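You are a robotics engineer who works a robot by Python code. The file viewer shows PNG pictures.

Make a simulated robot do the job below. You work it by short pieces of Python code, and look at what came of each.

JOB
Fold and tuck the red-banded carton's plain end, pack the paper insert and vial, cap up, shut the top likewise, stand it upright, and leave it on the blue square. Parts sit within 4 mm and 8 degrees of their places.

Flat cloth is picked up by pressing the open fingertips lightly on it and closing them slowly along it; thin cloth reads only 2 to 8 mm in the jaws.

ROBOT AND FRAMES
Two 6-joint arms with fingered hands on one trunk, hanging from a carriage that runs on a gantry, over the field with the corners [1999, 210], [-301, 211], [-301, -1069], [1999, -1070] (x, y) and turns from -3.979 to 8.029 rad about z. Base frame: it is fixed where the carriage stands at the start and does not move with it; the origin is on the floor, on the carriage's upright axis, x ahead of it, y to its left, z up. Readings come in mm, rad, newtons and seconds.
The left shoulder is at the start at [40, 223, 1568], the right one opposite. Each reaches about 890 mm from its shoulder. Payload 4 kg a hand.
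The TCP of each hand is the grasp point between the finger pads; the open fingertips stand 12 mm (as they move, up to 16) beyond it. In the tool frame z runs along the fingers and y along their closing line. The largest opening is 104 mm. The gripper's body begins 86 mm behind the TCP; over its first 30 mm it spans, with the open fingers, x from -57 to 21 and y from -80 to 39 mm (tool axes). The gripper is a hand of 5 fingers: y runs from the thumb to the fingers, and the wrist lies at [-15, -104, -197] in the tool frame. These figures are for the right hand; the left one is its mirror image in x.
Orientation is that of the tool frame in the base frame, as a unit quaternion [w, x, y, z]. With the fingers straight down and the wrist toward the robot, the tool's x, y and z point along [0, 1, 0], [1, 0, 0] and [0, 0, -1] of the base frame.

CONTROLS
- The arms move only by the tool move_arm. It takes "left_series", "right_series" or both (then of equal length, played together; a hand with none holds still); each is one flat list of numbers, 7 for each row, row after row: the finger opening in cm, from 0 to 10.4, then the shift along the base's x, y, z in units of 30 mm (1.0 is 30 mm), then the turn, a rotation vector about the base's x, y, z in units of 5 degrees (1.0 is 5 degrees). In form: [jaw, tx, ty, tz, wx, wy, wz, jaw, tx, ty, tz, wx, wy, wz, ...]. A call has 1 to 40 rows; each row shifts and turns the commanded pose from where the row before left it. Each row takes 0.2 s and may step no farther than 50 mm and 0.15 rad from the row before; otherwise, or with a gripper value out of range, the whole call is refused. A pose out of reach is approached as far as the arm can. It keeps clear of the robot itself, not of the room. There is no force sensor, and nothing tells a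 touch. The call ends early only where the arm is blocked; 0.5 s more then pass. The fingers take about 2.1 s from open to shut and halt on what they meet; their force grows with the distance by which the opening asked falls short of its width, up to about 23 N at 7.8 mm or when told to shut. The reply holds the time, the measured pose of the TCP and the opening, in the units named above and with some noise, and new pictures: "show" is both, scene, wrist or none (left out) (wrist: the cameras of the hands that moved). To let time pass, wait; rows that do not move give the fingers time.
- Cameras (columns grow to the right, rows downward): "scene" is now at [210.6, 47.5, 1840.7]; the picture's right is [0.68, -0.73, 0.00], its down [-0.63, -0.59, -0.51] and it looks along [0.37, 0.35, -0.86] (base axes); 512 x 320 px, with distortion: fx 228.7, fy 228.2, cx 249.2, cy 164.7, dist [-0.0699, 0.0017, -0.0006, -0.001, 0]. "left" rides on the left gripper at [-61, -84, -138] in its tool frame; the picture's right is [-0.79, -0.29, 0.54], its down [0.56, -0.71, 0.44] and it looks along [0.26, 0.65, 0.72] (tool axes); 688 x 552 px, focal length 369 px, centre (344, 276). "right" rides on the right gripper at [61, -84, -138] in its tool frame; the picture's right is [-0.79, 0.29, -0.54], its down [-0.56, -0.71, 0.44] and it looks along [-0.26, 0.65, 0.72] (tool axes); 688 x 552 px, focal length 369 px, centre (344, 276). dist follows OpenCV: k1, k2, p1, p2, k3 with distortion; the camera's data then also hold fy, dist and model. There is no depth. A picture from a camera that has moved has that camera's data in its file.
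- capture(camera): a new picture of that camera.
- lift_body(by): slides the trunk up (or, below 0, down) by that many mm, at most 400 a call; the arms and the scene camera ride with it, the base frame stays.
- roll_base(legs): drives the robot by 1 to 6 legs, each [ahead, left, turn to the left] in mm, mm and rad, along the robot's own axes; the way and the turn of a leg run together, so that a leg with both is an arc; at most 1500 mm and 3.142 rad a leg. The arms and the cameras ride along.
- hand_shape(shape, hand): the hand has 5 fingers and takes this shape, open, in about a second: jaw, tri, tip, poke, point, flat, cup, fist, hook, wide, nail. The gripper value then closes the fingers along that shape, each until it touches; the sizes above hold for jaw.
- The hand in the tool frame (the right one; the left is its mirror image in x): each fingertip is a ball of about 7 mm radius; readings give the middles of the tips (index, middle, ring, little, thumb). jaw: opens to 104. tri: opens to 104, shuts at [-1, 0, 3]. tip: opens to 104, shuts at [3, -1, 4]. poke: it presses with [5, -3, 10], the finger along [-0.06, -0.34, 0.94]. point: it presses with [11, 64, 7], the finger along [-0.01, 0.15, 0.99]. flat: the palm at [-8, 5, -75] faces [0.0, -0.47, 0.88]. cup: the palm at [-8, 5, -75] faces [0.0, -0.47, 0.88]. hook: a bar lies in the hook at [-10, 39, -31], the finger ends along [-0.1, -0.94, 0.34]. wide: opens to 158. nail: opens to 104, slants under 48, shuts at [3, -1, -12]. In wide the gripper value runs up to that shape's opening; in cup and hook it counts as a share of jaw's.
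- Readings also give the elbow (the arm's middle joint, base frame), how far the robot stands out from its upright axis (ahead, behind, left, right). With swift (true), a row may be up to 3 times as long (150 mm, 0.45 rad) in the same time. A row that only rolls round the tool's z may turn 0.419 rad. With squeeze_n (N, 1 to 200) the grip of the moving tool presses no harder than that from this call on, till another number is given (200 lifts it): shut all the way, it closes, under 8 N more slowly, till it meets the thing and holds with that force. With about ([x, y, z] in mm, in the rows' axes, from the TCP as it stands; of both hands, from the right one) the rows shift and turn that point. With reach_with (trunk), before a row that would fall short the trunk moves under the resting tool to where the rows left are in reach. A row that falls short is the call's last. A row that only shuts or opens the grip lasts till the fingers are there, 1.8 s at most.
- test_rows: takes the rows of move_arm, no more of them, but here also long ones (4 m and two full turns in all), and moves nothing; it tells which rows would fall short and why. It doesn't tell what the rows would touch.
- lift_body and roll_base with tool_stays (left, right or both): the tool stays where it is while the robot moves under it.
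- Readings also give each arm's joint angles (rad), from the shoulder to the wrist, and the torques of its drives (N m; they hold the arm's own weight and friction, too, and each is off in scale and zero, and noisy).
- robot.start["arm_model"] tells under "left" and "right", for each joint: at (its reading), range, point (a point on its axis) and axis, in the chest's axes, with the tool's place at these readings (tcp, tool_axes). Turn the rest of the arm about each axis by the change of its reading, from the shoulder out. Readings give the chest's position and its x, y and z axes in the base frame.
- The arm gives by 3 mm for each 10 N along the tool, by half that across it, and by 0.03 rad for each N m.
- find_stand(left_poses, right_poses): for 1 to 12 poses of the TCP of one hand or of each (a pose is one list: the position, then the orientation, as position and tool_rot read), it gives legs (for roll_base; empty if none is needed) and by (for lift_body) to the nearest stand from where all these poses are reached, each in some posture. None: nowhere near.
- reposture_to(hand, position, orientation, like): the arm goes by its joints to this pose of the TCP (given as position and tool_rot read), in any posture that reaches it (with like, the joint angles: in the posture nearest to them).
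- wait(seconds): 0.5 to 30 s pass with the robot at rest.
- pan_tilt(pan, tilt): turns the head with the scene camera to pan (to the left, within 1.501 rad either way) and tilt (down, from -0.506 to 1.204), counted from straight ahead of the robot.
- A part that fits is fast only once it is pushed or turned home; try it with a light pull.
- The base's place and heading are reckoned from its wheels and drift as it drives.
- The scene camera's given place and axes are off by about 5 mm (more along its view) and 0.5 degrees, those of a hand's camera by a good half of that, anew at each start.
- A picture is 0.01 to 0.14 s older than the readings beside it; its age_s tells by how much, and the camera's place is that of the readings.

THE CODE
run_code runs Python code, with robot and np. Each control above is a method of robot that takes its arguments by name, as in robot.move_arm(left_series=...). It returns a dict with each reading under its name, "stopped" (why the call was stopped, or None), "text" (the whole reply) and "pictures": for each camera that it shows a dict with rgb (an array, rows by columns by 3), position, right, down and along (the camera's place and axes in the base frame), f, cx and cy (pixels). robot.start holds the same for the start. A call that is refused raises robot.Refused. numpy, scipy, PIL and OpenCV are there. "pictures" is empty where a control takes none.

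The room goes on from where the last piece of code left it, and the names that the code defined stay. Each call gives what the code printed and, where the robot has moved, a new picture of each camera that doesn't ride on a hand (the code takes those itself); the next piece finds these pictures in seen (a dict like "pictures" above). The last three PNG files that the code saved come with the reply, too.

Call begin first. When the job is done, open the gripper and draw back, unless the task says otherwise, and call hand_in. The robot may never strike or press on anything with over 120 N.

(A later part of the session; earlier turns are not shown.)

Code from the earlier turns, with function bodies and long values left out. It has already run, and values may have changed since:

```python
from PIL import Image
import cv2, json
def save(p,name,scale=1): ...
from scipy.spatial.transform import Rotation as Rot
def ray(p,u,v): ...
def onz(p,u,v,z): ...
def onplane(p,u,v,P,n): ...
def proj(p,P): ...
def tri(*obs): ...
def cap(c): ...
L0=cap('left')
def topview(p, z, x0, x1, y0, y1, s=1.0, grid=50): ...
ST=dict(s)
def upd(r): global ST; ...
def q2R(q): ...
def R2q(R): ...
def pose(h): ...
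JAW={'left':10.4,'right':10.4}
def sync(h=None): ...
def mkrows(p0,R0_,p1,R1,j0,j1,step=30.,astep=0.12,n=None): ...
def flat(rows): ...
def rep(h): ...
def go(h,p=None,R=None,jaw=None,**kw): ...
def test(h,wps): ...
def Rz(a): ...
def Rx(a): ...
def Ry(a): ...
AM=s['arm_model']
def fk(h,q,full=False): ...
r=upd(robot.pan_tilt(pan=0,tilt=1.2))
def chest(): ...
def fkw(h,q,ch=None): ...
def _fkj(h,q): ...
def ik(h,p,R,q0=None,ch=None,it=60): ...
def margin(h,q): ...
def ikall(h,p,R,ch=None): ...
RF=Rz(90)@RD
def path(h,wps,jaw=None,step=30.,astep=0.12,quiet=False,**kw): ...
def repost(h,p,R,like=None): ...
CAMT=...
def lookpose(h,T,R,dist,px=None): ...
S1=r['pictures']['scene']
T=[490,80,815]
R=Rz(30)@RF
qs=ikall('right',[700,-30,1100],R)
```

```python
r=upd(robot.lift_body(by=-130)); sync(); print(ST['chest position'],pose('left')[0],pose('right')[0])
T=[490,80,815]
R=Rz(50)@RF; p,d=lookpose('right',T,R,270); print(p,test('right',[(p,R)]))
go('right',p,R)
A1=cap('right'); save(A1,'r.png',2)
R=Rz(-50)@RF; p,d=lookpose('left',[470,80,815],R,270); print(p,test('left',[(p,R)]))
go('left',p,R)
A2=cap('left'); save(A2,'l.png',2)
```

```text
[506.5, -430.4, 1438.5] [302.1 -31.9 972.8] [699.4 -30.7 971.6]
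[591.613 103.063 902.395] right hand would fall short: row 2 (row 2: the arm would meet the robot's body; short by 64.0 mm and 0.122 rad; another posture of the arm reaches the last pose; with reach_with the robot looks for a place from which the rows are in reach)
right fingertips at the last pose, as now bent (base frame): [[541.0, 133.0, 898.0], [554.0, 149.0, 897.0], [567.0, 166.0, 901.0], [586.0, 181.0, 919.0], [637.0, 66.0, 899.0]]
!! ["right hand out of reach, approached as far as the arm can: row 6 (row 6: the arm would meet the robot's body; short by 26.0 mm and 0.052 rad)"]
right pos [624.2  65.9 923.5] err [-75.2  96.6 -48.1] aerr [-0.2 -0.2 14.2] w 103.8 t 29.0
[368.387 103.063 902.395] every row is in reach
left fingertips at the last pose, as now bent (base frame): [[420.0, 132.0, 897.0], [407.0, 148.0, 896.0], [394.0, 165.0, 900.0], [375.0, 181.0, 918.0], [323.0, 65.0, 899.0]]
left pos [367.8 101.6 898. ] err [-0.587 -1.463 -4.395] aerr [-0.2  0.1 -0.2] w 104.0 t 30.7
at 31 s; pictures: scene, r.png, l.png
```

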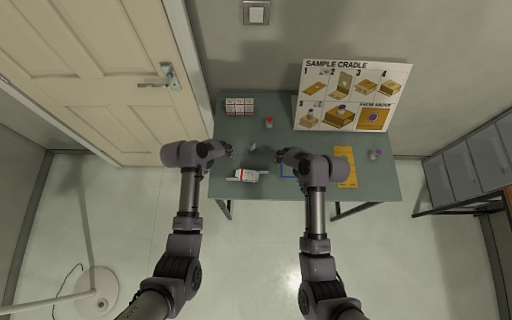

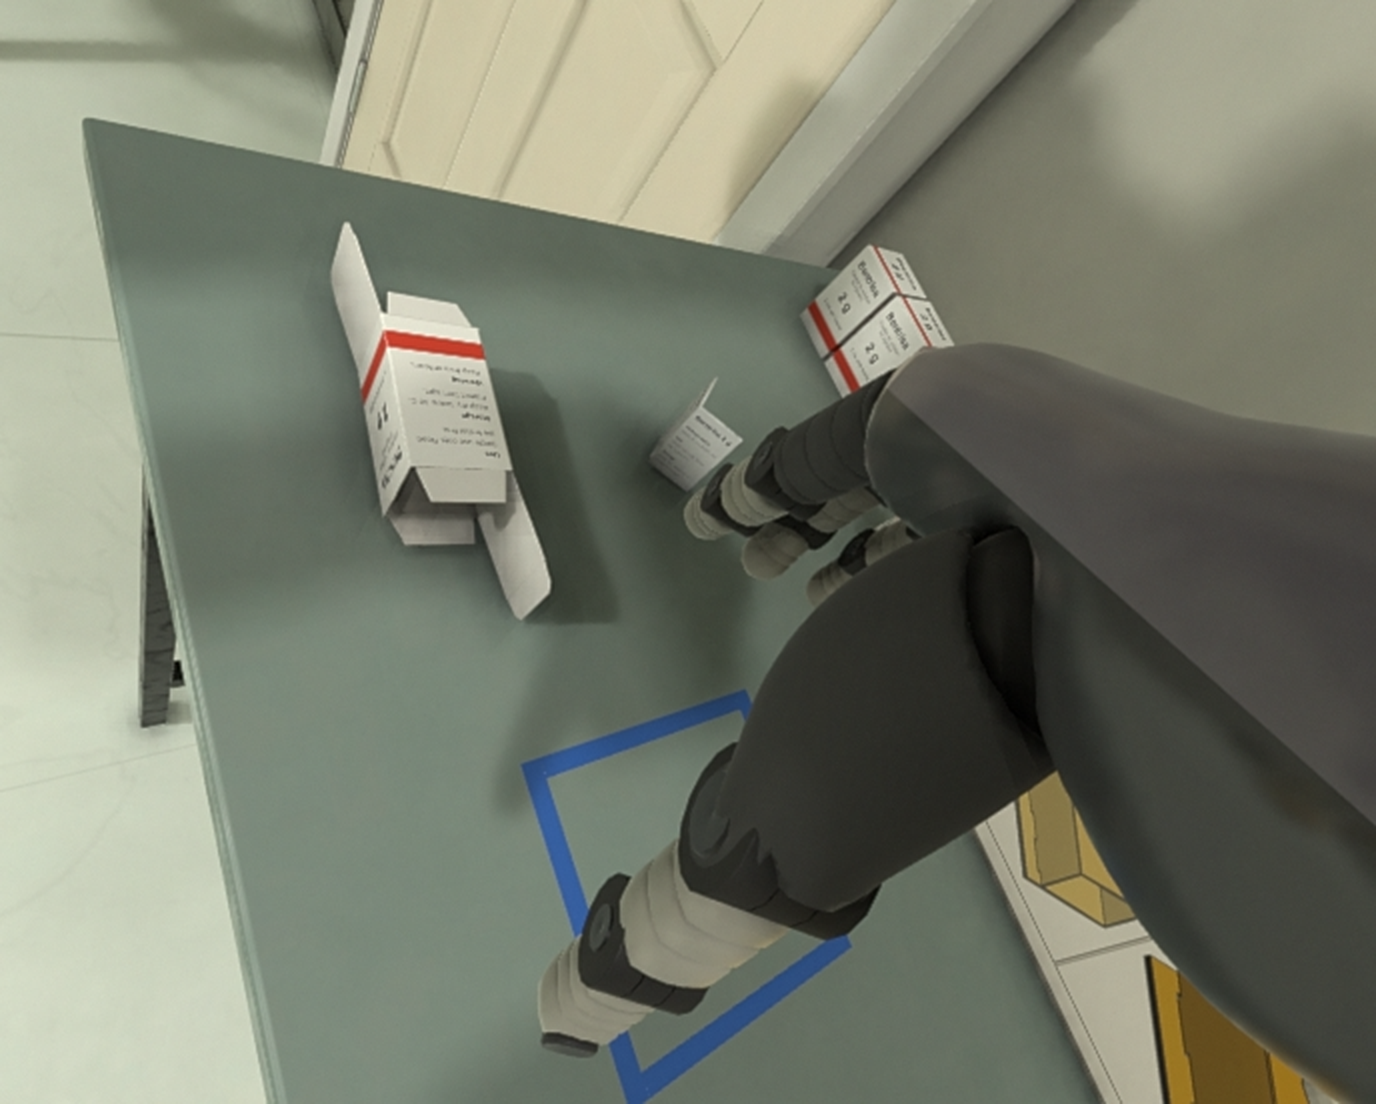

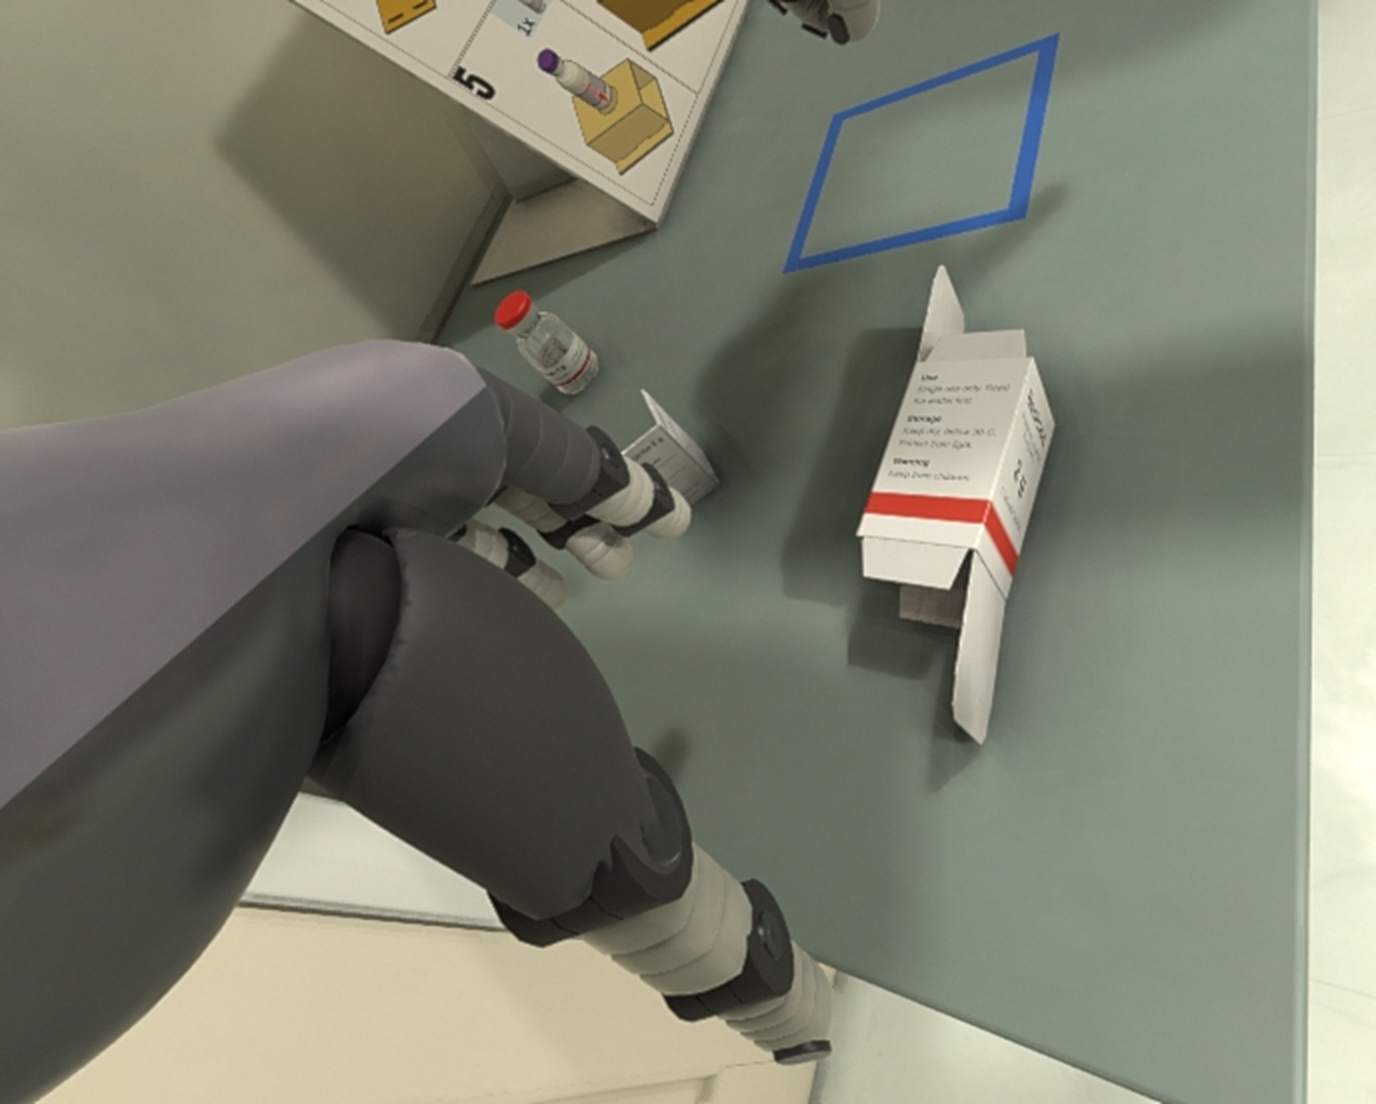

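```python
from PIL import ImageDraw
def crop(p,u0,v0,u1,v1,sc,name=None,marks=None,grid=20,lines=None,gain=1.0):
    a=np.asarray(p['rgb']).astype(np.float32)
    # pixel centre (u,v) -> ((u-u0+0.5)*sc)
    W=int((u1-u0)*sc);H=int((v1-v0)*sc)
    U,V=np.meshgrid(u0+np.arange(W)/sc,v0+np.arange(H)/sc)
    b=cv2.remap(a,U.astype(np.float32),V.astype(np.float32),cv2.INTER_CUBIC)
    im=Image.fromarray(np.clip(b*gain,0,255).astype(np.uint8)); d=ImageDraw.Draw(im)
    if grid:
        for u in range(int(np.ceil(u0/grid))*grid,int(u1),grid):
            d.line([((u-u0)*sc,0),((u-u0)*sc,8)],fill=(255,255,0)); d.text(((u-u0)*sc+2,8),str(u),fill=(255,255,0))
        for v in range(int(np.ceil(v0/grid))*grid,int(v1),grid):
            d.line([(0,(v-v0)*sc),(8,(v-v0)*sc)],fill=(255,255,0)); d.text((10,(v-v0)*sc-5),str(v),fill=(255,255,0))
    if marks is not None:
        for P in marks:
            u,v=proj(p,P); x,y=(u-u0)*sc,(v-v0)*sc; d.ellipse([x-3,y-3,x+3,y+3],outline=(0,255,255))
    if lines is not None:
        for L in lines:
            uv=proj(p,np.array(L)); d.line([((u-u0)*sc,(v-v0)*sc) for u,v in uv],fill=(0,200,255),width=1)
    if name: im.save(name)
    return im
crop(A1,140,100,300,320,5,'a.png')
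crop(A2,400,120,560,380,5,'b.png')
crop(L0,560,160,688,320,6,'c.png')
```

```text
at 31 s; pictures: a.png, b.png, c.png
```

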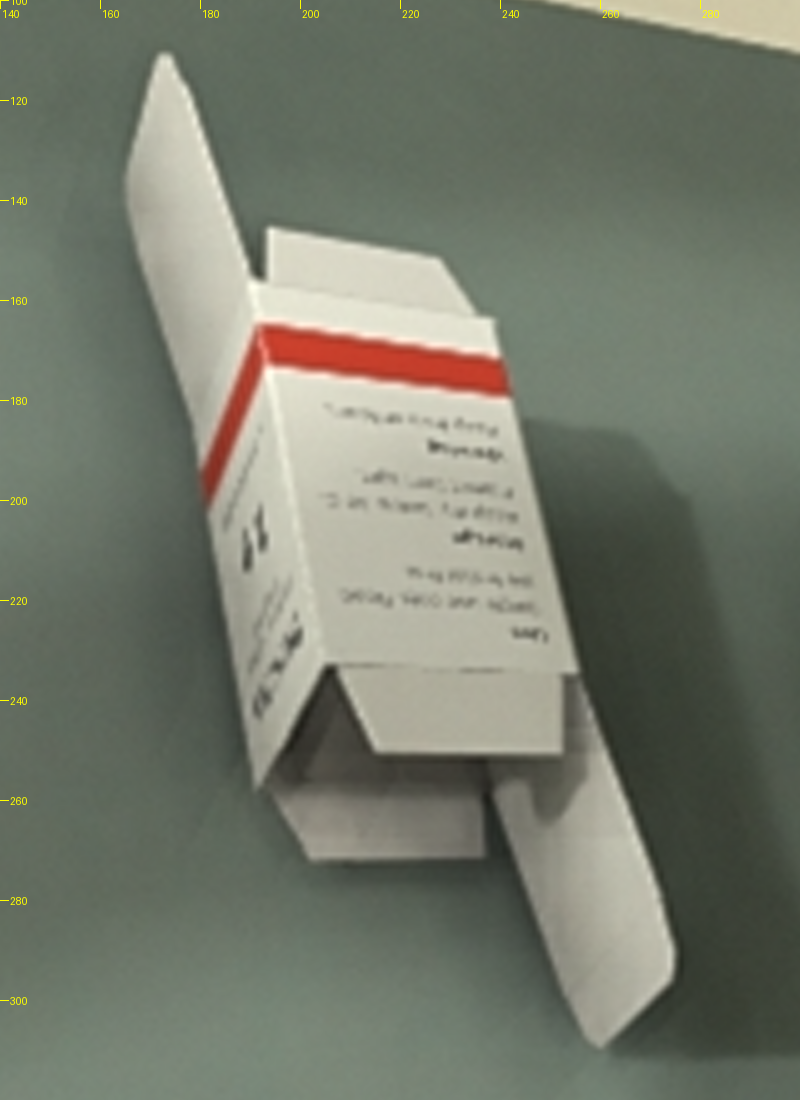

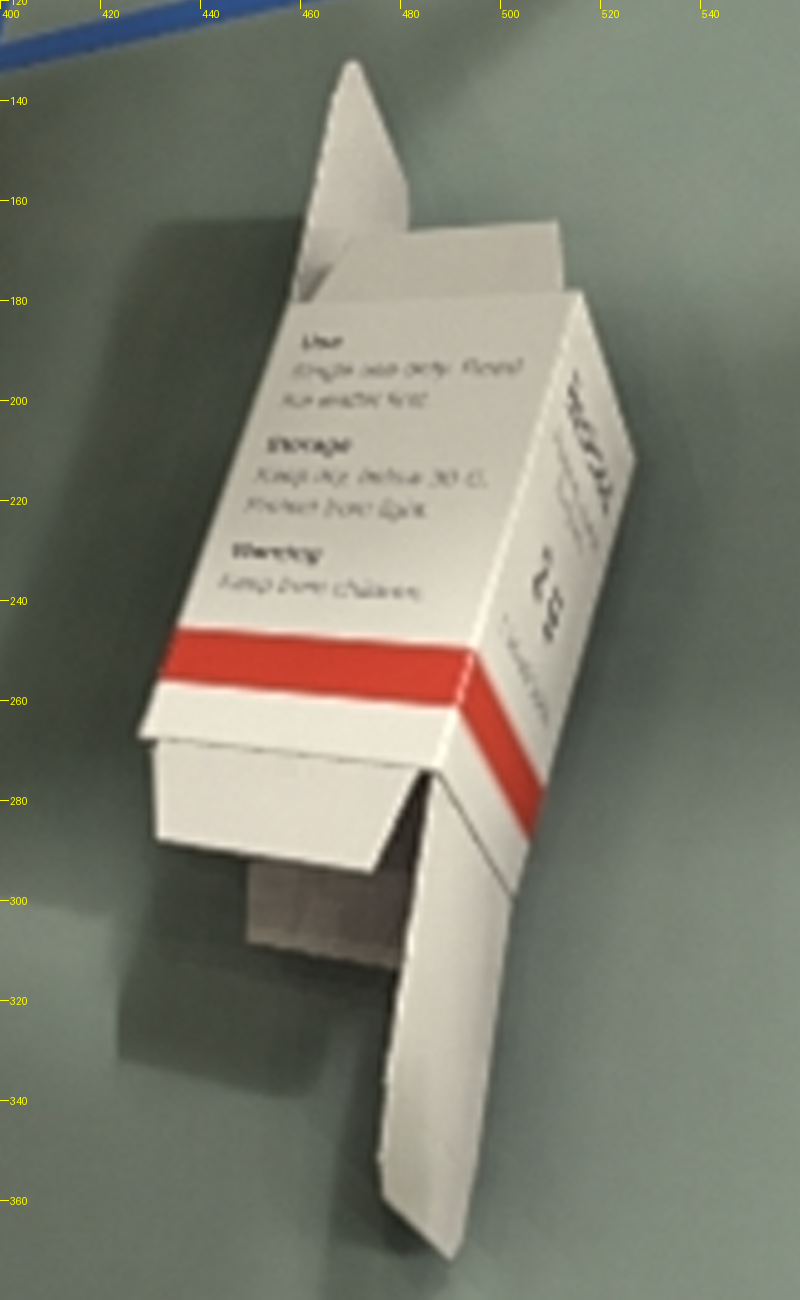

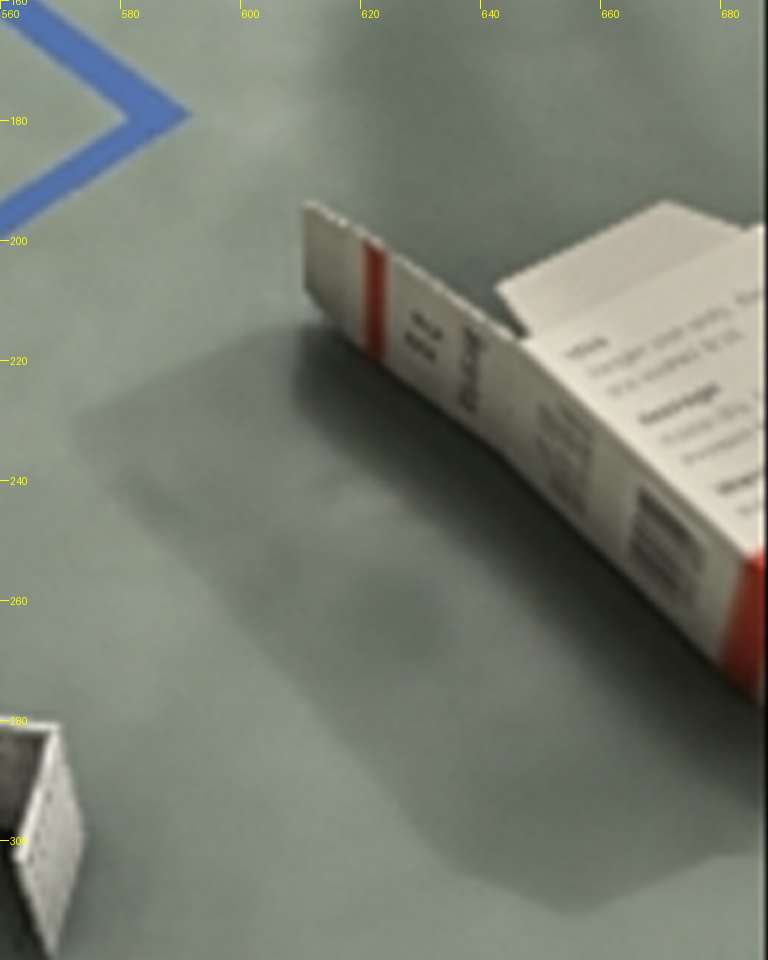

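```python
pp={'b-y':((190,156.2),(487,274)),'b+y':((238.6,163.8),(428,267.2)),'t-y':((205.4,232.6),(516.2,178.2)),'t+y':((255.6,234.6),(458.2,180.4)),
'tl-y':((191,258),(527,211.4)),'bd-y':((193.6,145.4),(474.6,294)),'bd+y':((228,151.6),(431.4,287.6)),'td-y':((215,250.4),(511.2,164.2)),'td+y':((252.4,250.6),(470,167)),
'blidtip_top':((173,110.5),(476.5,358.5)),'blidtip_bot':((165,136),(490.5,372)),'tlidtip_top':((274.5,295),(470.5,132)),'tlidtip_bot':((260,309.5),(481.5,158)),
'sq1':((261,382.5),(513,108.5)),'sq2':((372.5,345),(391.5,136))}
PP={}
for k,(a,b) in pp.items():
    X,e=tri((A1,*a),(A2,*b)); PP[k]=X; print(k,X,e)
for a,b in [('b-y','b+y'),('t-y','t+y'),('b-y','t-y'),('b+y','t+y'),('t-y','tl-y')]: print(a,b,np.linalg.norm(PP[a]-PP[b]))
crop(A1,310,175,390,255,10,'a.png')
crop(A2,230,130,380,270,7,'b.png')
crop(A1,390,110,490,210,8,'c.png')
```

```text
b-y [439.637  65.869 834.259] [0.7, 0.7]
b+y [443.498 104.065 834.587] [0.6, 0.6]
t-y [507.689  58.635 834.739] [0.1, 0.1]
t+y [511.634  96.434 835.229] [0.4, 0.4]
tl-y [507.64   58.206 796.776] [0.4, 0.4]
bd-y [427.163  71.807 832.714] [0.4, 0.4]
bd+y [429.891  99.481 832.731] [0.6, 0.6]
td-y [521.2    63.047 832.748] [0.6, 0.6]
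td+y [523.947  90.729 833.081] [0.5, 0.5]
blidtip_top [389.927  65.546 829.644] [0.4, 0.4]
blidtip_bot [389.711  65.045 800.103] [0.6, 0.6]
tlidtip_top [560.715  97.614 830.134] [0.3, 0.3]
tlidtip_bot [560.675  97.637 800.595] [0.0, 0.0]
sq1 [614.945  81.902 794.983] [0.5, 0.5]
sq2 [615.265 199.416 795.714] [0.1, 0.1]
b-y b+y 38.39273957096691
t-y t+y 38.00823059746917
b-y t-y 68.43694530132325
b+y t+y 68.56535092529113
t-y tl-y 37.965758418454996
at 31 s; pictures: a.png, b.png, c.png
```

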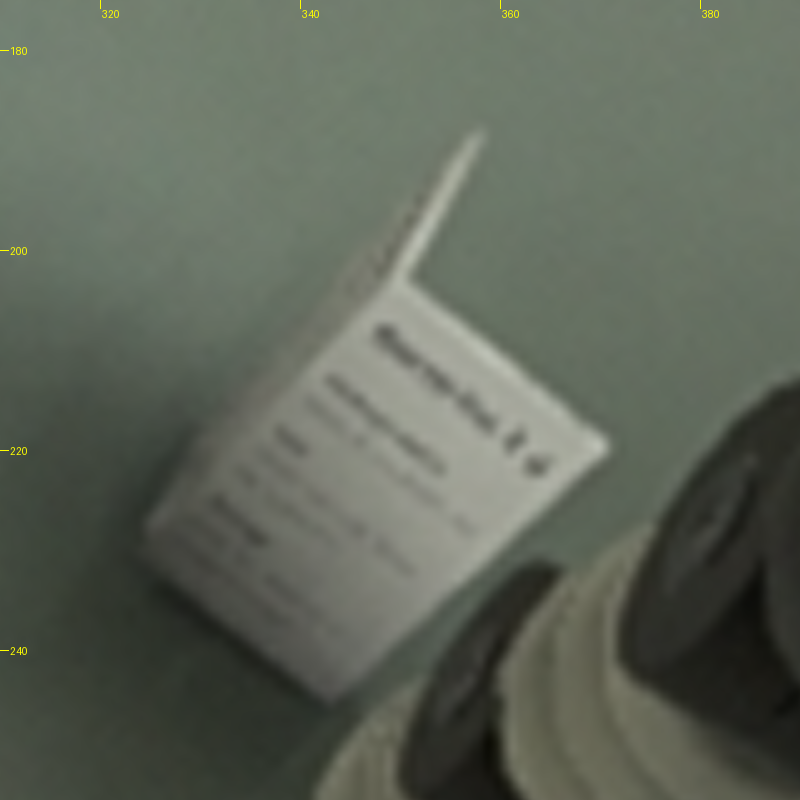

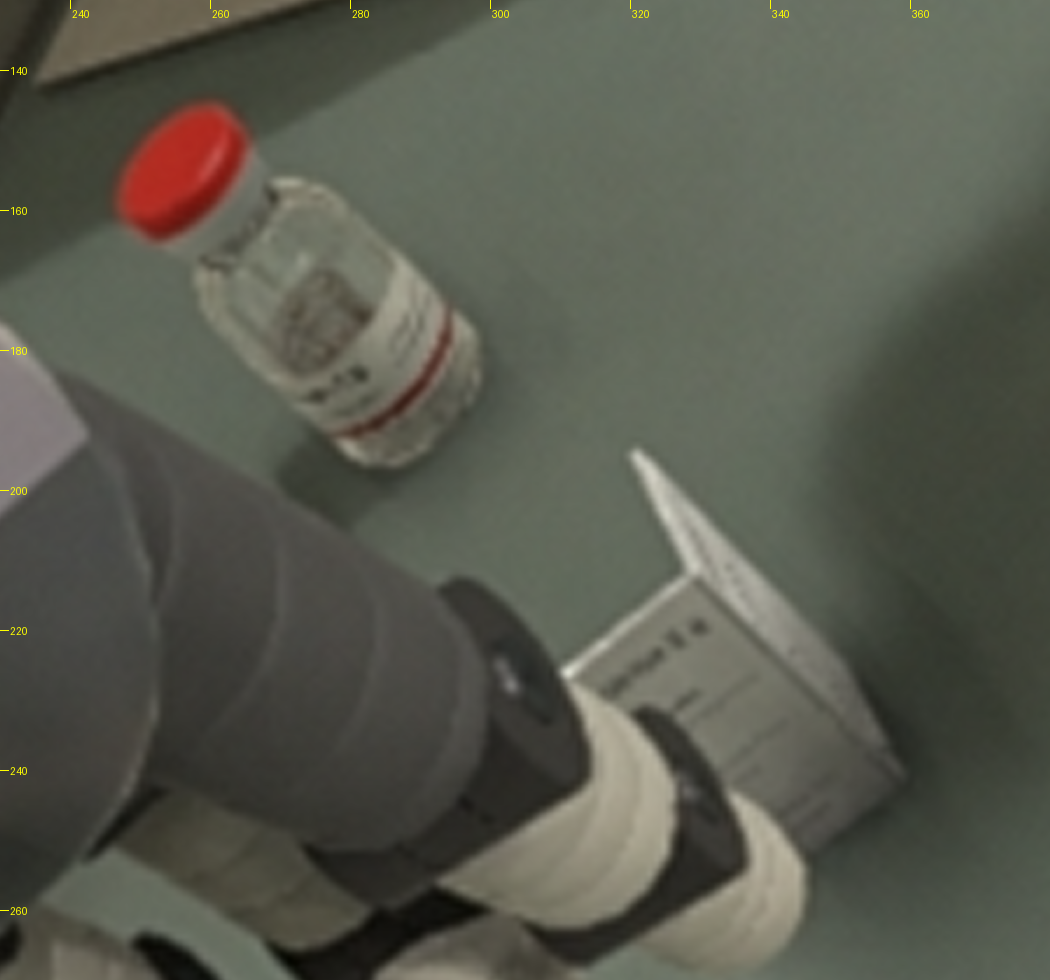

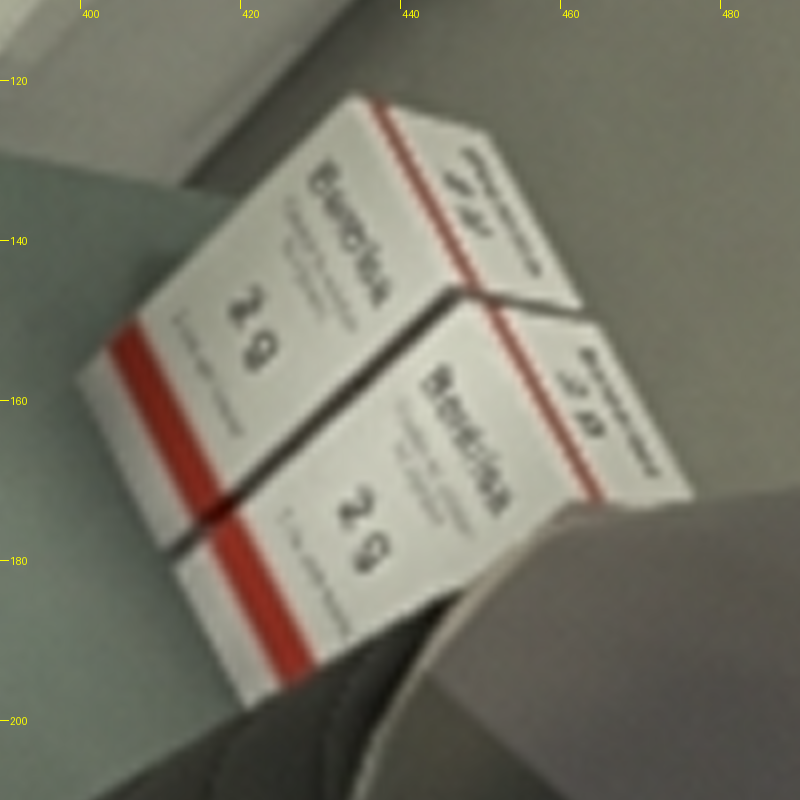

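```python
# measure insert + vial first
for k,(a,b) in {'ins_apex':((349.5,203),(329,211.5)),'ins_+x':((370.5,219.5),(320.7,194.5)),'ins_-x':((358,188),(311,226)),'ins_apex_bot':((324,229),(359,240.5))}.items():
    X,e=tri((A1,*a),(A2,*b)); PP[k]=X; print(k,X,e)
print(onz(A2,286,184,796))
go('left',[380,40,1000],Rz(-45)@RF)
go('right',[640,60,960],Rz(50)@RF)
ims=[]
def shape(h,sh):
    r=upd(robot.hand_shape(shape=sh,hand=h)); JAW[h]=ST[h+'_gripper_width']/10
    print(sh,ST[h+'_gripper_width'],ST[h+'_fingertips']); return r
for sh in ['poke','point','tip','tri']:
    shape('left',sh)
    ims.append(np.hstack([cap('left')['rgb'],cap('right')['rgb']]))
Image.fromarray(np.vstack(ims[:2]).astype(np.uint8)).save('a.png')
Image.fromarray(np.vstack(ims[2:]).astype(np.uint8)).save('b.png')
```

```text
ins_apex [488.492 197.527 845.241] [1.0, 1.0]
ins_+x [507.512 214.284 845.676] [0.8, 0.8]
ins_-x [474.116 211.194 848.435] [0.6, 0.6]
ins_apex_bot [488.21  196.867 798.112] [0.7, 0.7]
[575.481 338.181 796.   ]
!! ["left hand out of reach, approached as far as the arm can: row 2 (row 2: the arm would meet the robot's body; short by 7.0 mm and 0.0 rad)"]
left pos [374.7  76.4 941.7] err [  6.313 -26.663  39.305] aerr [-0.3  0.1  1.9] w 104.0 t 31.5
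right pos [637.2  58.3 957.2] err [-2.8 -1.7 -2.8] aerr [ 0.5  0.1 -0. ] w 103.8 t 32.3
poke 0.0 [[-6.4, 1.3, 3.6], [11.3, -4.8, -42.1], [26.6, -6.9, -51.5], [41.8, -10.1, -54.7], [-11.7, 0.2, -36.7]]
point 0.0 [[-10.5, 60.4, 2.1], [9.2, -8.2, -51.5], [25.5, -10.3, -58.7], [42.8, -12.0, -60.6], [-19.8, 32.3, -26.9]]
tip 96.7 [[-11.0, 57.4, 4.1], [10.2, -4.3, -47.8], [25.6, -8.4, -55.8], [41.5, -9.9, -62.6], [-1.0, -53.5, 3.4]]
tri 101.3 [[-11.0, 57.6, 3.3], [10.2, 54.3, 4.6], [26.5, -6.7, -55.3], [41.5, -9.9, -62.6], [0.4, -59.2, 2.4]]
at 38 s; pictures: scene, a.png, b.png
```

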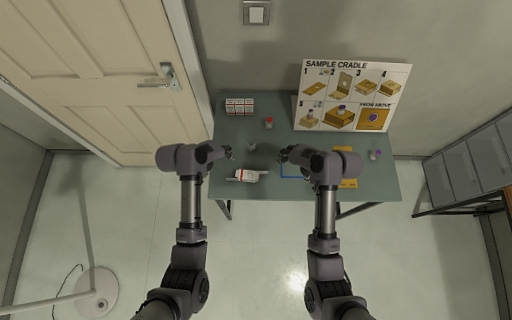

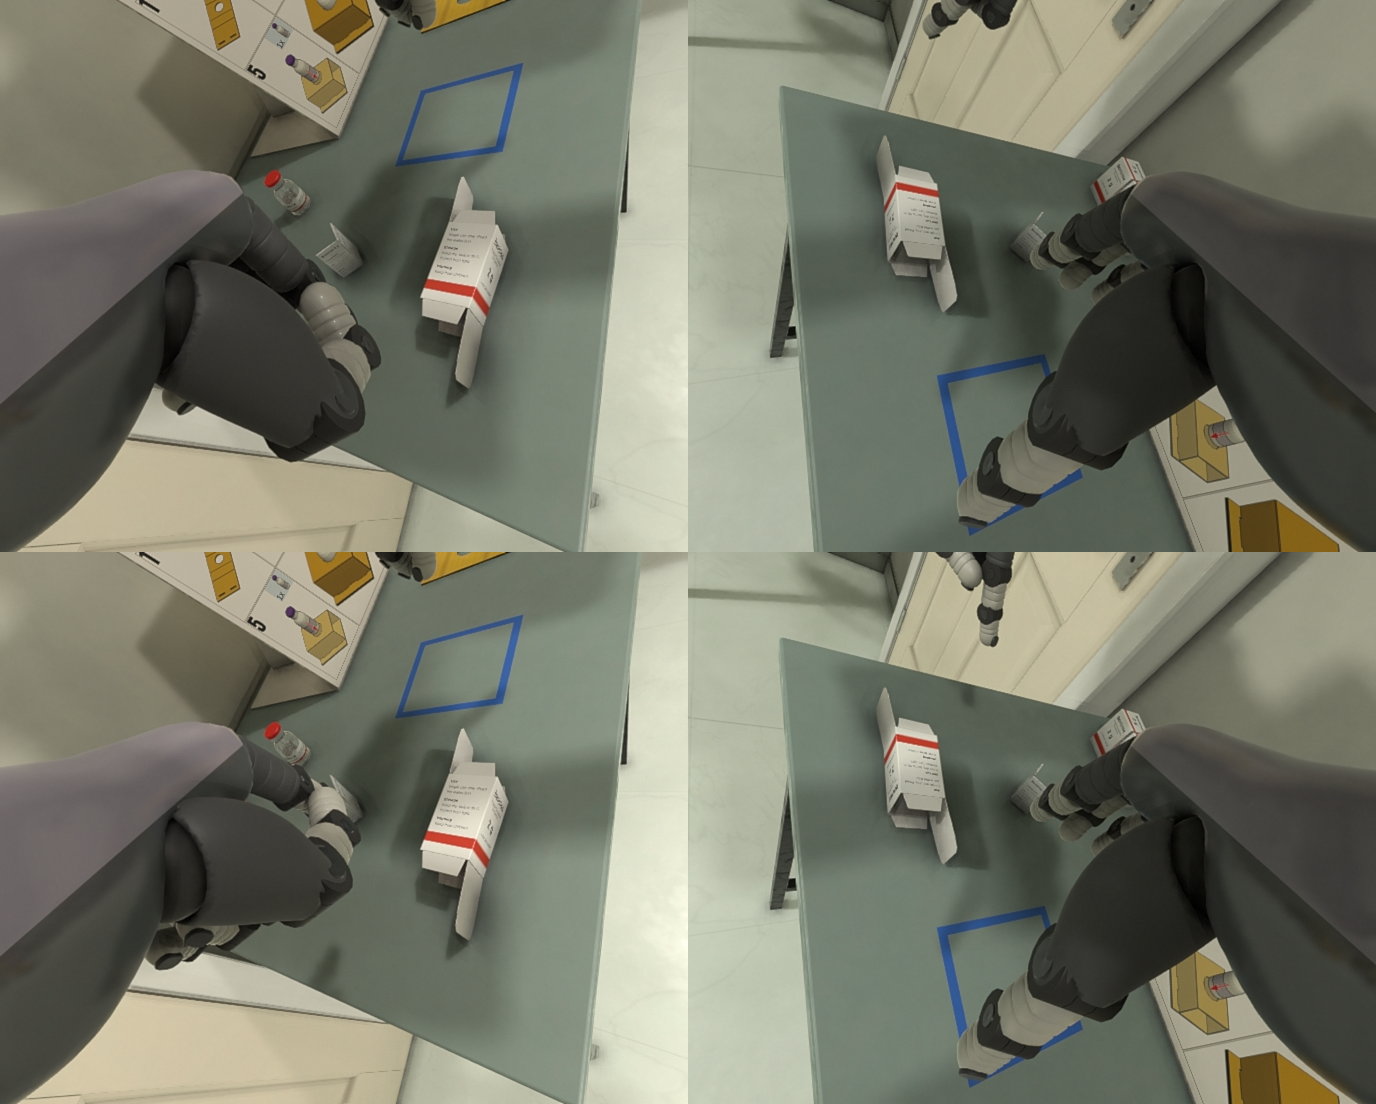

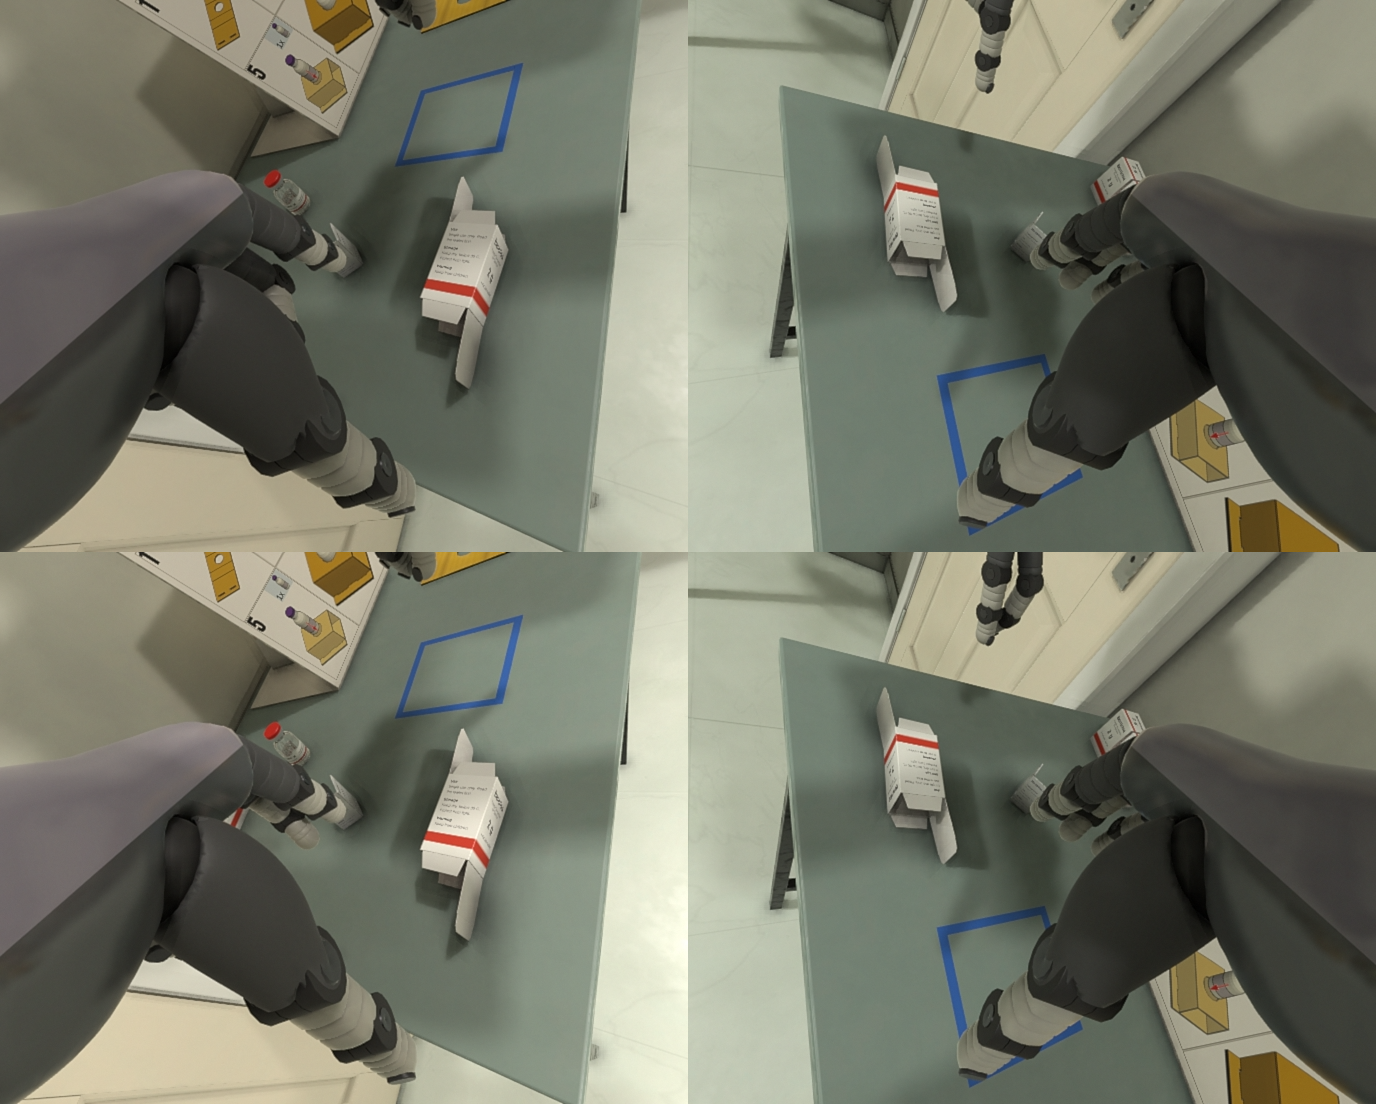

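```python
print(ST['left_joint angles'],ST['right_joint angles'])
def grip(h,w,**kw):
    JAW[h]=w; r=upd(robot.move_arm(**{h+'_series':[w,0,0,0,0,0,0]*2},**kw)); return r
shape('right','tri'); shape('left','tip')
TIPT={};TRIT={}
for w in [10.4,8,6,5,4,3.5,3,2.5,2,1.5,1,0.5,0]:
    r=upd(robot.move_arm(left_series=[w,0,0,0,0,0,0]*3,right_series=[w,0,0,0,0,0,0]*3))
    TIPT[w]=np.array(ST['left_fingertips']);TRIT[w]=np.array(ST['right_fingertips'])
    print(w,'L tip',ST['left_gripper_width'],TIPT[w][0],TIPT[w][4],'| R tri',ST['right_gripper_width'],TRIT[w][0],TRIT[w][1],TRIT[w][4])
    if w in(4,2): 
        Image.fromarray(np.hstack([cap('left')['rgb'],cap('right')['rgb']]).astype(np.uint8)).save('w%d.png'%w)
JAW['left']=JAW['right']=0
```

```text
[0.213, -0.195, 0.0, 1.623, 0.286, -1.414, -0.846] [0.141, -0.155, 0.0, 1.78, 0.321, -1.477, -0.819]
tri 104.0 [[10.6, 57.7, 3.0], [-10.2, 58.7, 3.7], [-26.2, -7.1, -52.2], [-41.5, -10.2, -55.1], [0.0, -59.4, 1.9]]
tip 100.8 [[-10.9, 57.9, 2.5], [9.3, -3.3, -43.2], [26.5, -6.7, -55.3], [41.5, -9.9, -62.6], [0.4, -59.2, 2.4]]
10.4 L tip 100.8 [-10.9  57.9   2.5] [  0.4 -59.2   2.4] | R tri 104.0 [10.6 57.7  3. ] [-10.2  58.7   3.7] [ -0.3 -59.7   1.9]
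8 L tip 80.6 [-9.6 46.4  4.5] [ -0.7 -48.2   2.7] | R tri 78.3 [ 9.7 47.1  3.8] [-10.4  47.3   4.6] [ -0.1 -48.    3.1]
6 L tip 60.9 [-8.8 35.7  4. ] [ -0.4 -38.    3.1] | R tri 58.7 [ 8.7 37.   4.3] [-10.2  37.    4.2] [  0.  -38.4   3.5]
5 L tip 49.6 [-8.3 31.   4.1] [  0.6 -33.6   2.7] | R tri 50.1 [ 7.9 32.2  3.9] [-9.3 32.4  4.5] [  0.8 -33.5   3.4]
4 L tip 40.2 [-8.4 26.   3.3] [  0.1 -27.4   2.7] | R tri 40.5 [ 8.2 26.7  3.6] [-10.3  26.6   4.3] [  0.  -28.1   2.8]
3.5 L tip 36.0 [-8.4 22.6  4.3] [  0.4 -25.    3. ] | R tri 35.1 [ 8.1 25.1  4.6] [-9.8 24.7  3.9] [ -0.5 -25.2   3. ]
3 L tip 28.7 [-7.3 21.4  4.4] [ -0.2 -22.2   2.8] | R tri 30.4 [ 6.9 20.   4. ] [-9.7 21.9  4.4] [ -0.3 -22.5   2.9]
2.5 L tip 25.7 [-7.1 17.8  4.4] [  0.6 -20.7   2.9] | R tri 27.4 [ 6.  20.4  3.6] [-9.9 18.9  3.8] [  0.  -21.1   3.1]
2 L tip 20.1 [-7.4 15.4  4.5] [ -0.5 -17.6   2.9] | R tri 19.0 [ 6.9 16.9  4. ] [-9.4 16.9  3.5] [  0.2 -17.7   3. ]
1.5 L tip 15.6 [-6.7 14.2  3.8] [  0.7 -14.6   3.5] | R tri 14.2 [ 7.2 13.8  4.1] [-10.   14.3   4.2] [ -0.3 -15.5   2.7]
1 L tip 10.5 [-5.9 10.3  4.2] [ -0.1 -11.6   2.5] | R tri 10.2 [ 6.7 11.9  3.5] [-9.9 11.5  3.8] [ -0.4 -13.    2.9]
0.5 L tip 7.3 [-5.3  2.9  2.2] [ 0.6 -4.   0.9] | R tri 3.1 [5.3 9.1 4.1] [-10.    8.5   3.7] [ -0.7 -10.2   2.7]
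0 L tip 0.0 [ -3.9 -11.1  -1.8] [ 4.8  5.6 -2. ] | R tri 0.1 [6.1 5.7 4. ] [-10.7   0.7   2.2] [-0.2 -0.5  2.1]
at 55 s; pictures: scene, w4.png, w2.png
```

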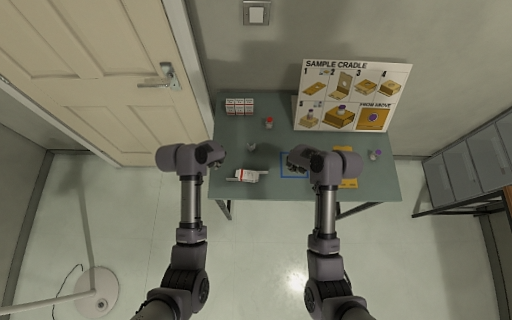

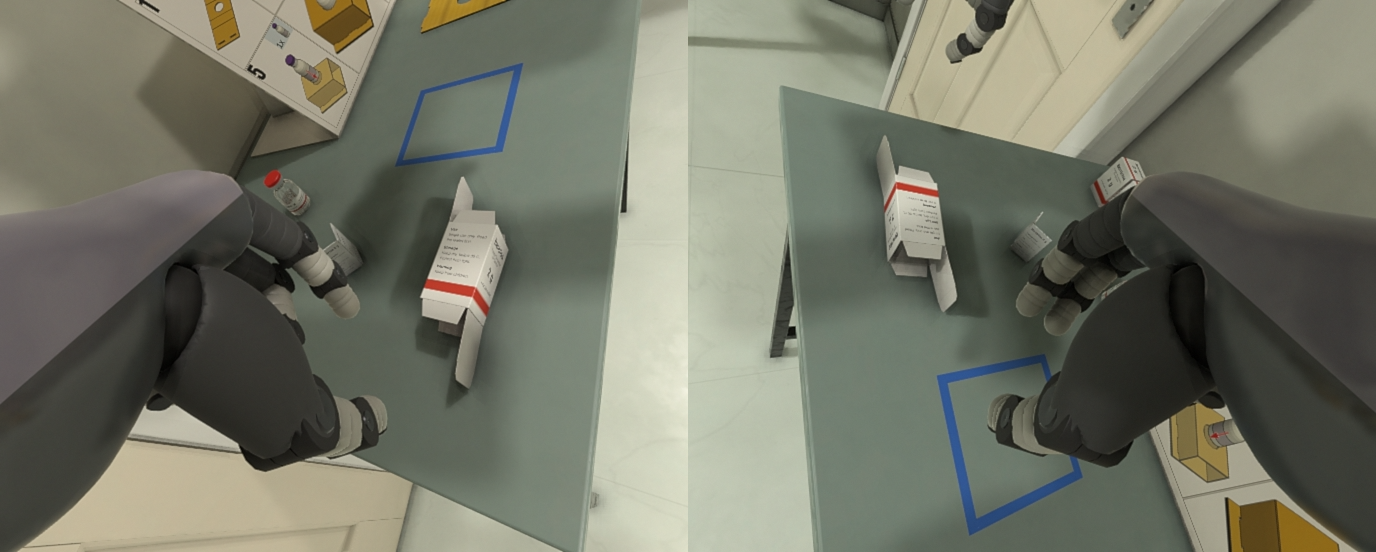

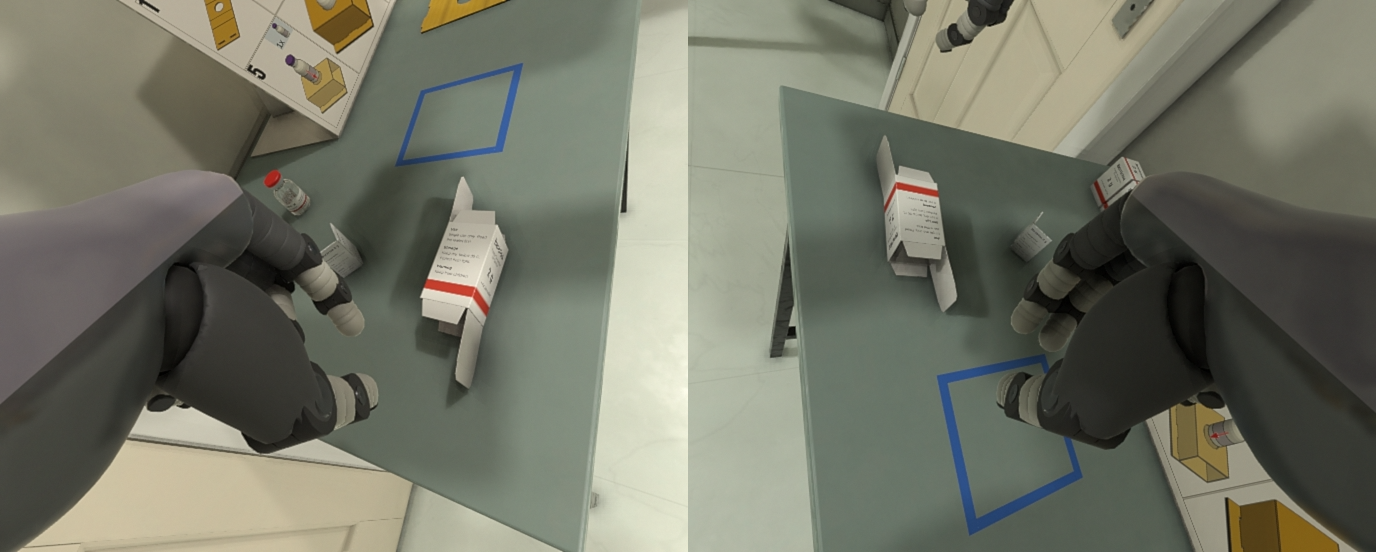

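```python
def mkch(x,y,z,hd=90): return np.array([x,y,z],float),Rz(hd)
def ikn(h,p,R,ch=None):
    q,e=ik(h,p,R,[0.3,0.1,0,1.4,0,-1,0],ch); return q,e
def show(h,p,R,ch=None,tag=''):
    q,e=ikn(h,p,R,ch); print(tag,h,q.round(2),'err %.1f'%e,'m %.2f'%margin(h,q))
Cc=np.array([475.6,81.2,815.7])
for x in (500,400,350,300,250):
  for tilt in (0,15):
    show('right',Cc,Rz(-6.2)@Ry(tilt)@RF,mkch(x,-430,1438),f'x{x} t{tilt}')
for x in (450,400):
  for z in (1438,1340):
    ch=mkch(x,-430,z); C=np.array([x+30,60,890.])
    for tr,tl in((30,-55),(45,-45),(45,-30)):
        show('right',C,Ry(tr)@RF,ch,f'x{x} z{z} tr{tr}')
        show('left',C+[-40,-30,30],Ry(tl)@RF,ch,f'x{x} z{z} tl{tl}')
print(onz(S1,105,290,0),onz(S1,10,305,1100))
```

```text
x500 t0 right [ 0.22 -0.4   0.    0.78 -1.12 -0.59  0.9 ] err 87.2 m 0.00
x500 t15 right [ 0.17 -0.4   0.    0.94 -0.61 -0.49  0.56] err 58.0 m 0.00
x400 t0 right [ 0.14 -0.39  0.    1.03 -0.74 -0.62  0.52] err 0.0 m 0.01
x400 t15 right [ 0.11 -0.32  0.    1.17 -0.23 -0.62  0.26] err 0.0 m 0.08
x350 t0 right [ 0.12 -0.31  0.    1.13 -0.56 -0.66  0.39] err 0.0 m 0.09
x350 t15 right [ 0.1  -0.22  0.    1.24 -0.08 -0.67  0.18] err 0.1 m 0.18
x300 t0 right [ 0.11 -0.22  0.    1.2  -0.4  -0.69  0.29] err 0.1 m 0.18
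x300 t15 right [ 0.1  -0.12  0.    1.29  0.06 -0.71  0.13] err 0.0 m 0.28
x250 t0 right [ 0.11 -0.12  0.    1.24 -0.25 -0.71  0.22] err 0.0 m 0.28
x250 t15 right [ 0.1  -0.01  0.    1.3   0.2  -0.73  0.09] err 0.0 m 0.39
x450 z1438 tr30 right [ 0.02 -0.36  0.    1.54  0.16 -0.91  0.01] err 0.0 m 0.04
x450 z1438 tl-55 left [-0.07 -0.22  0.    1.64  0.74 -0.94 -0.01] err 0.0 m 0.18
x450 z1438 tr45 right [ 0.03 -0.22  0.    1.51  0.57 -0.89 -0.02] err 0.0 m 0.18
x450 z1438 tl-45 left [-0.08 -0.32  0.    1.69  0.46 -0.98 -0.  ] err 0.0 m 0.08
x450 z1438 tr45 right [ 0.03 -0.22  0.    1.51  0.57 -0.89 -0.02] err 0.0 m 0.18
x450 z1438 tl-30 left [-0.07 -0.4   0.    1.7   0.07 -0.99 -0.04] err 47.7 m 0.00
x450 z1340 tr30 right [ 0.03 -0.4   0.    1.82  0.04 -1.2   0.03] err 41.9 m 0.00
x450 z1340 tl-55 left [-0.08 -0.33  0.    1.94  0.56 -1.18  0.16] err 0.0 m 0.07
x450 z1340 tr45 right [ 0.01 -0.31  0.    1.82  0.41 -1.16  0.13] err 0.0 m 0.09
x450 z1340 tl-45 left [-0.07 -0.4   0.    1.97  0.3  -1.25  0.09] err 24.2 m 0.00
x450 z1340 tr45 right [ 0.01 -0.31  0.    1.82  0.41 -1.16  0.13] err 0.0 m 0.09
x450 z1340 tl-30 left [-0.03 -0.4   0.    1.98 -0.09 -1.3  -0.06] err 129.5 m 0.00
x400 z1438 tr30 right [ 0.02 -0.36  0.    1.54  0.16 -0.91  0.01] err 0.0 m 0.04
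x400 z1438 tl-55 left [-0.07 -0.22  0.    1.64  0.74 -0.94 -0.01] err 0.0 m 0.18
x400 z1438 tr45 right [ 0.03 -0.22  0.    1.51  0.57 -0.89 -0.02] err 0.0 m 0.18
x400 z1438 tl-45 left [-0.08 -0.32  0.    1.69  0.46 -0.98 -0.  ] err 0.0 m 0.08
x400 z1438 tr45 right [ 0.03 -0.22  0.    1.51  0.57 -0.89 -0.02] err 0.0 m 0.18
x400 z1438 tl-30 left [-0.07 -0.4   0.    1.7   0.07 -0.99 -0.04] err 47.7 m 0.00
x400 z1340 tr30 right [ 0.03 -0.4   0.    1.82  0.04 -1.2   0.03] err 41.9 m 0.00
x400 z1340 tl-55 left [-0.08 -0.33  0.    1.94  0.56 -1.18  0.16] err 0.0 m 0.07
x400 z1340 tr45 right [ 0.01 -0.31  0.    1.82  0.41 -1.16  0.13] err 0.0 m 0.09
x400 z1340 tl-45 left [-0.07 -0.4   0.    1.97  0.3  -1.25  0.09] err 24.2 m 0.00
x400 z1340 tr45 right [ 0.01 -0.31  0.    1.82  0.41 -1.16  0.13] err 0.0 m 0.09
x400 z1340 tl-30 left [-0.03 -0.4   0.    1.98 -0.09 -1.3  -0.06] err 129.5 m 0.00
[-556.526 -529.051    0.   ] [-229.092 -414.489 1100.   ]
at 55 s; pictures: none, as the robot has not moved
```

```python
def marg2(h,q):
    rg=np.array(AM[h]['range']); lo=rg[:,0].copy(); lo[1]=-0.19; lo[3]=0.3
    m=np.minimum(q-lo,rg[:,1]-q); m[1]*=3
    m[2]=9; return float(min(m.min(),abs(q[5])-0.15))
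E0=np.array([[0,0,1.],[0,1,0],[-1,0,0]]).T   # columns w,u,e
def Rhold(E,t=0): # right hand
    return E@Rot.from_rotvec(np.radians(t)*np.array([0,1,0])).as_matrix()@np.array([[0,0,1.],[0,1,0],[-1,0,0]]).T
def Rwork(E,t=0,pt=0): # tool y=u, z=-e ; t: turn about u, pt: turn about w
    return E@Ry(t)@Rx(pt)@np.array([[-1,0,0.],[0,1,0],[0,0,-1]]).T
print(Rhold(E0),Rhold(E0,15),Rwork(E0),Rwork(E0,15))
res=[]
for cz in (1500,1600):
 for dy in (380,460):
  for roll in (30,45,60,75,90):
   for yaw in (-40,-20,0,20):
    for pit in (-20,0,20):
     E=Rz(yaw)@Ry(roll)@Rx(pit)@E0
     for dx in (-40,0,40):
      O=np.array([dx,dy,900.]); ch=mkch(0,0,cz)
      q,e=ikn('right',O+E@[0,0,-38],Rhold(E),ch); m=marg2('right',q)-e
      if m<0: continue
      q0=None;ms=[m]
      for P in ([0,-80,45],[0,20,0]):
        q,e=ikn('left',O+E@P,Rwork(E),ch); ms.append(marg2('left',q)-e)
      res.append((round(min(ms),2),cz,dy,roll,yaw,pit,dx,np.round(ms,2)))
res.sort(key=lambda r:-r[0])
for r_ in res[:20]: print(r_)
```

```text
[[-1.  0.  0.]
 [ 0.  1.  0.]
 [ 0.  0. -1.]] [[-0.966  0.    -0.259]
 [ 0.     1.     0.   ]
 [ 0.259  0.    -0.966]] [[ 0.  0.  1.]
 [ 0.  1.  0.]
 [-1.  0.  0.]] [[-0.259  0.     0.966]
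 [ 0.     1.     0.   ]
 [-0.966  0.    -0.259]]
(0.13, 1600, 380, 45, 0, 20, 0, array([0.13, 0.54, 0.23]))
(0.08, 1600, 380, 45, 0, 20, 40, array([0.26, 0.29, 0.08]))
(0.07, 1600, 380, 30, 20, 0, 0, array([0.07, 0.21, 0.3 ]))
(0.02, 1600, 380, 45, 0, 0, -40, array([0.02, 0.35, 0.24]))
(0.01, 1500, 460, 30, 20, 20, 0, array([0.01, 0.32, 0.19]))
(0.01, 1500, 460, 45, 20, 20, -40, array([0.05, 0.07, 0.01]))
(-0.01, 1600, 380, 45, 0, 0, 0, array([ 0.24,  0.06, -0.01]))
(-0.02, 1600, 380, 30, 20, 0, 40, array([ 0.29, -0.02,  0.13]))
(-0.03, 1600, 380, 45, -20, 0, 40, array([ 0.1 ,  0.17, -0.03]))
(-0.06, 1500, 460, 60, 0, 20, -40, array([ 0.12,  0.17, -0.06]))
(-0.06, 1600, 380, 45, -20, -20, 0, array([ 0.08, -0.03, -0.06]))
(-0.07, 1500, 460, 30, 20, 20, 40, array([ 0.18,  0.05, -0.07]))
(-0.09, 1500, 380, 30, 20, 20, 40, array([ 0.23,  0.01, -0.09]))
(-0.16, 1500, 460, 45, 0, 20, 40, array([ 0.2 ,  0.07, -0.16]))
(-0.21, 1600, 380, 30, 0, -20, 40, array([ 0.13, -0.21, -0.06]))
(-0.21, 1600, 380, 45, 0, -20, -40, array([ 0.07, -0.21, -0.02]))
(-0.23, 1600, 380, 45, 0, 0, 40, array([ 0.43, -0.23, -0.18]))
(-0.25, 1500, 380, 60, 0, 20, -40, array([ 0.06,  0.16, -0.25]))
(-0.27, 1500, 460, 45, 20, 20, 0, array([ 0.27, -0.27, -0.25]))
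(-0.28, 1600, 380, 60, -40, -20, 0, array([ 0.1 , -0.26, -0.28]))
at 55 s; pictures: none, as the robot has not moved
```

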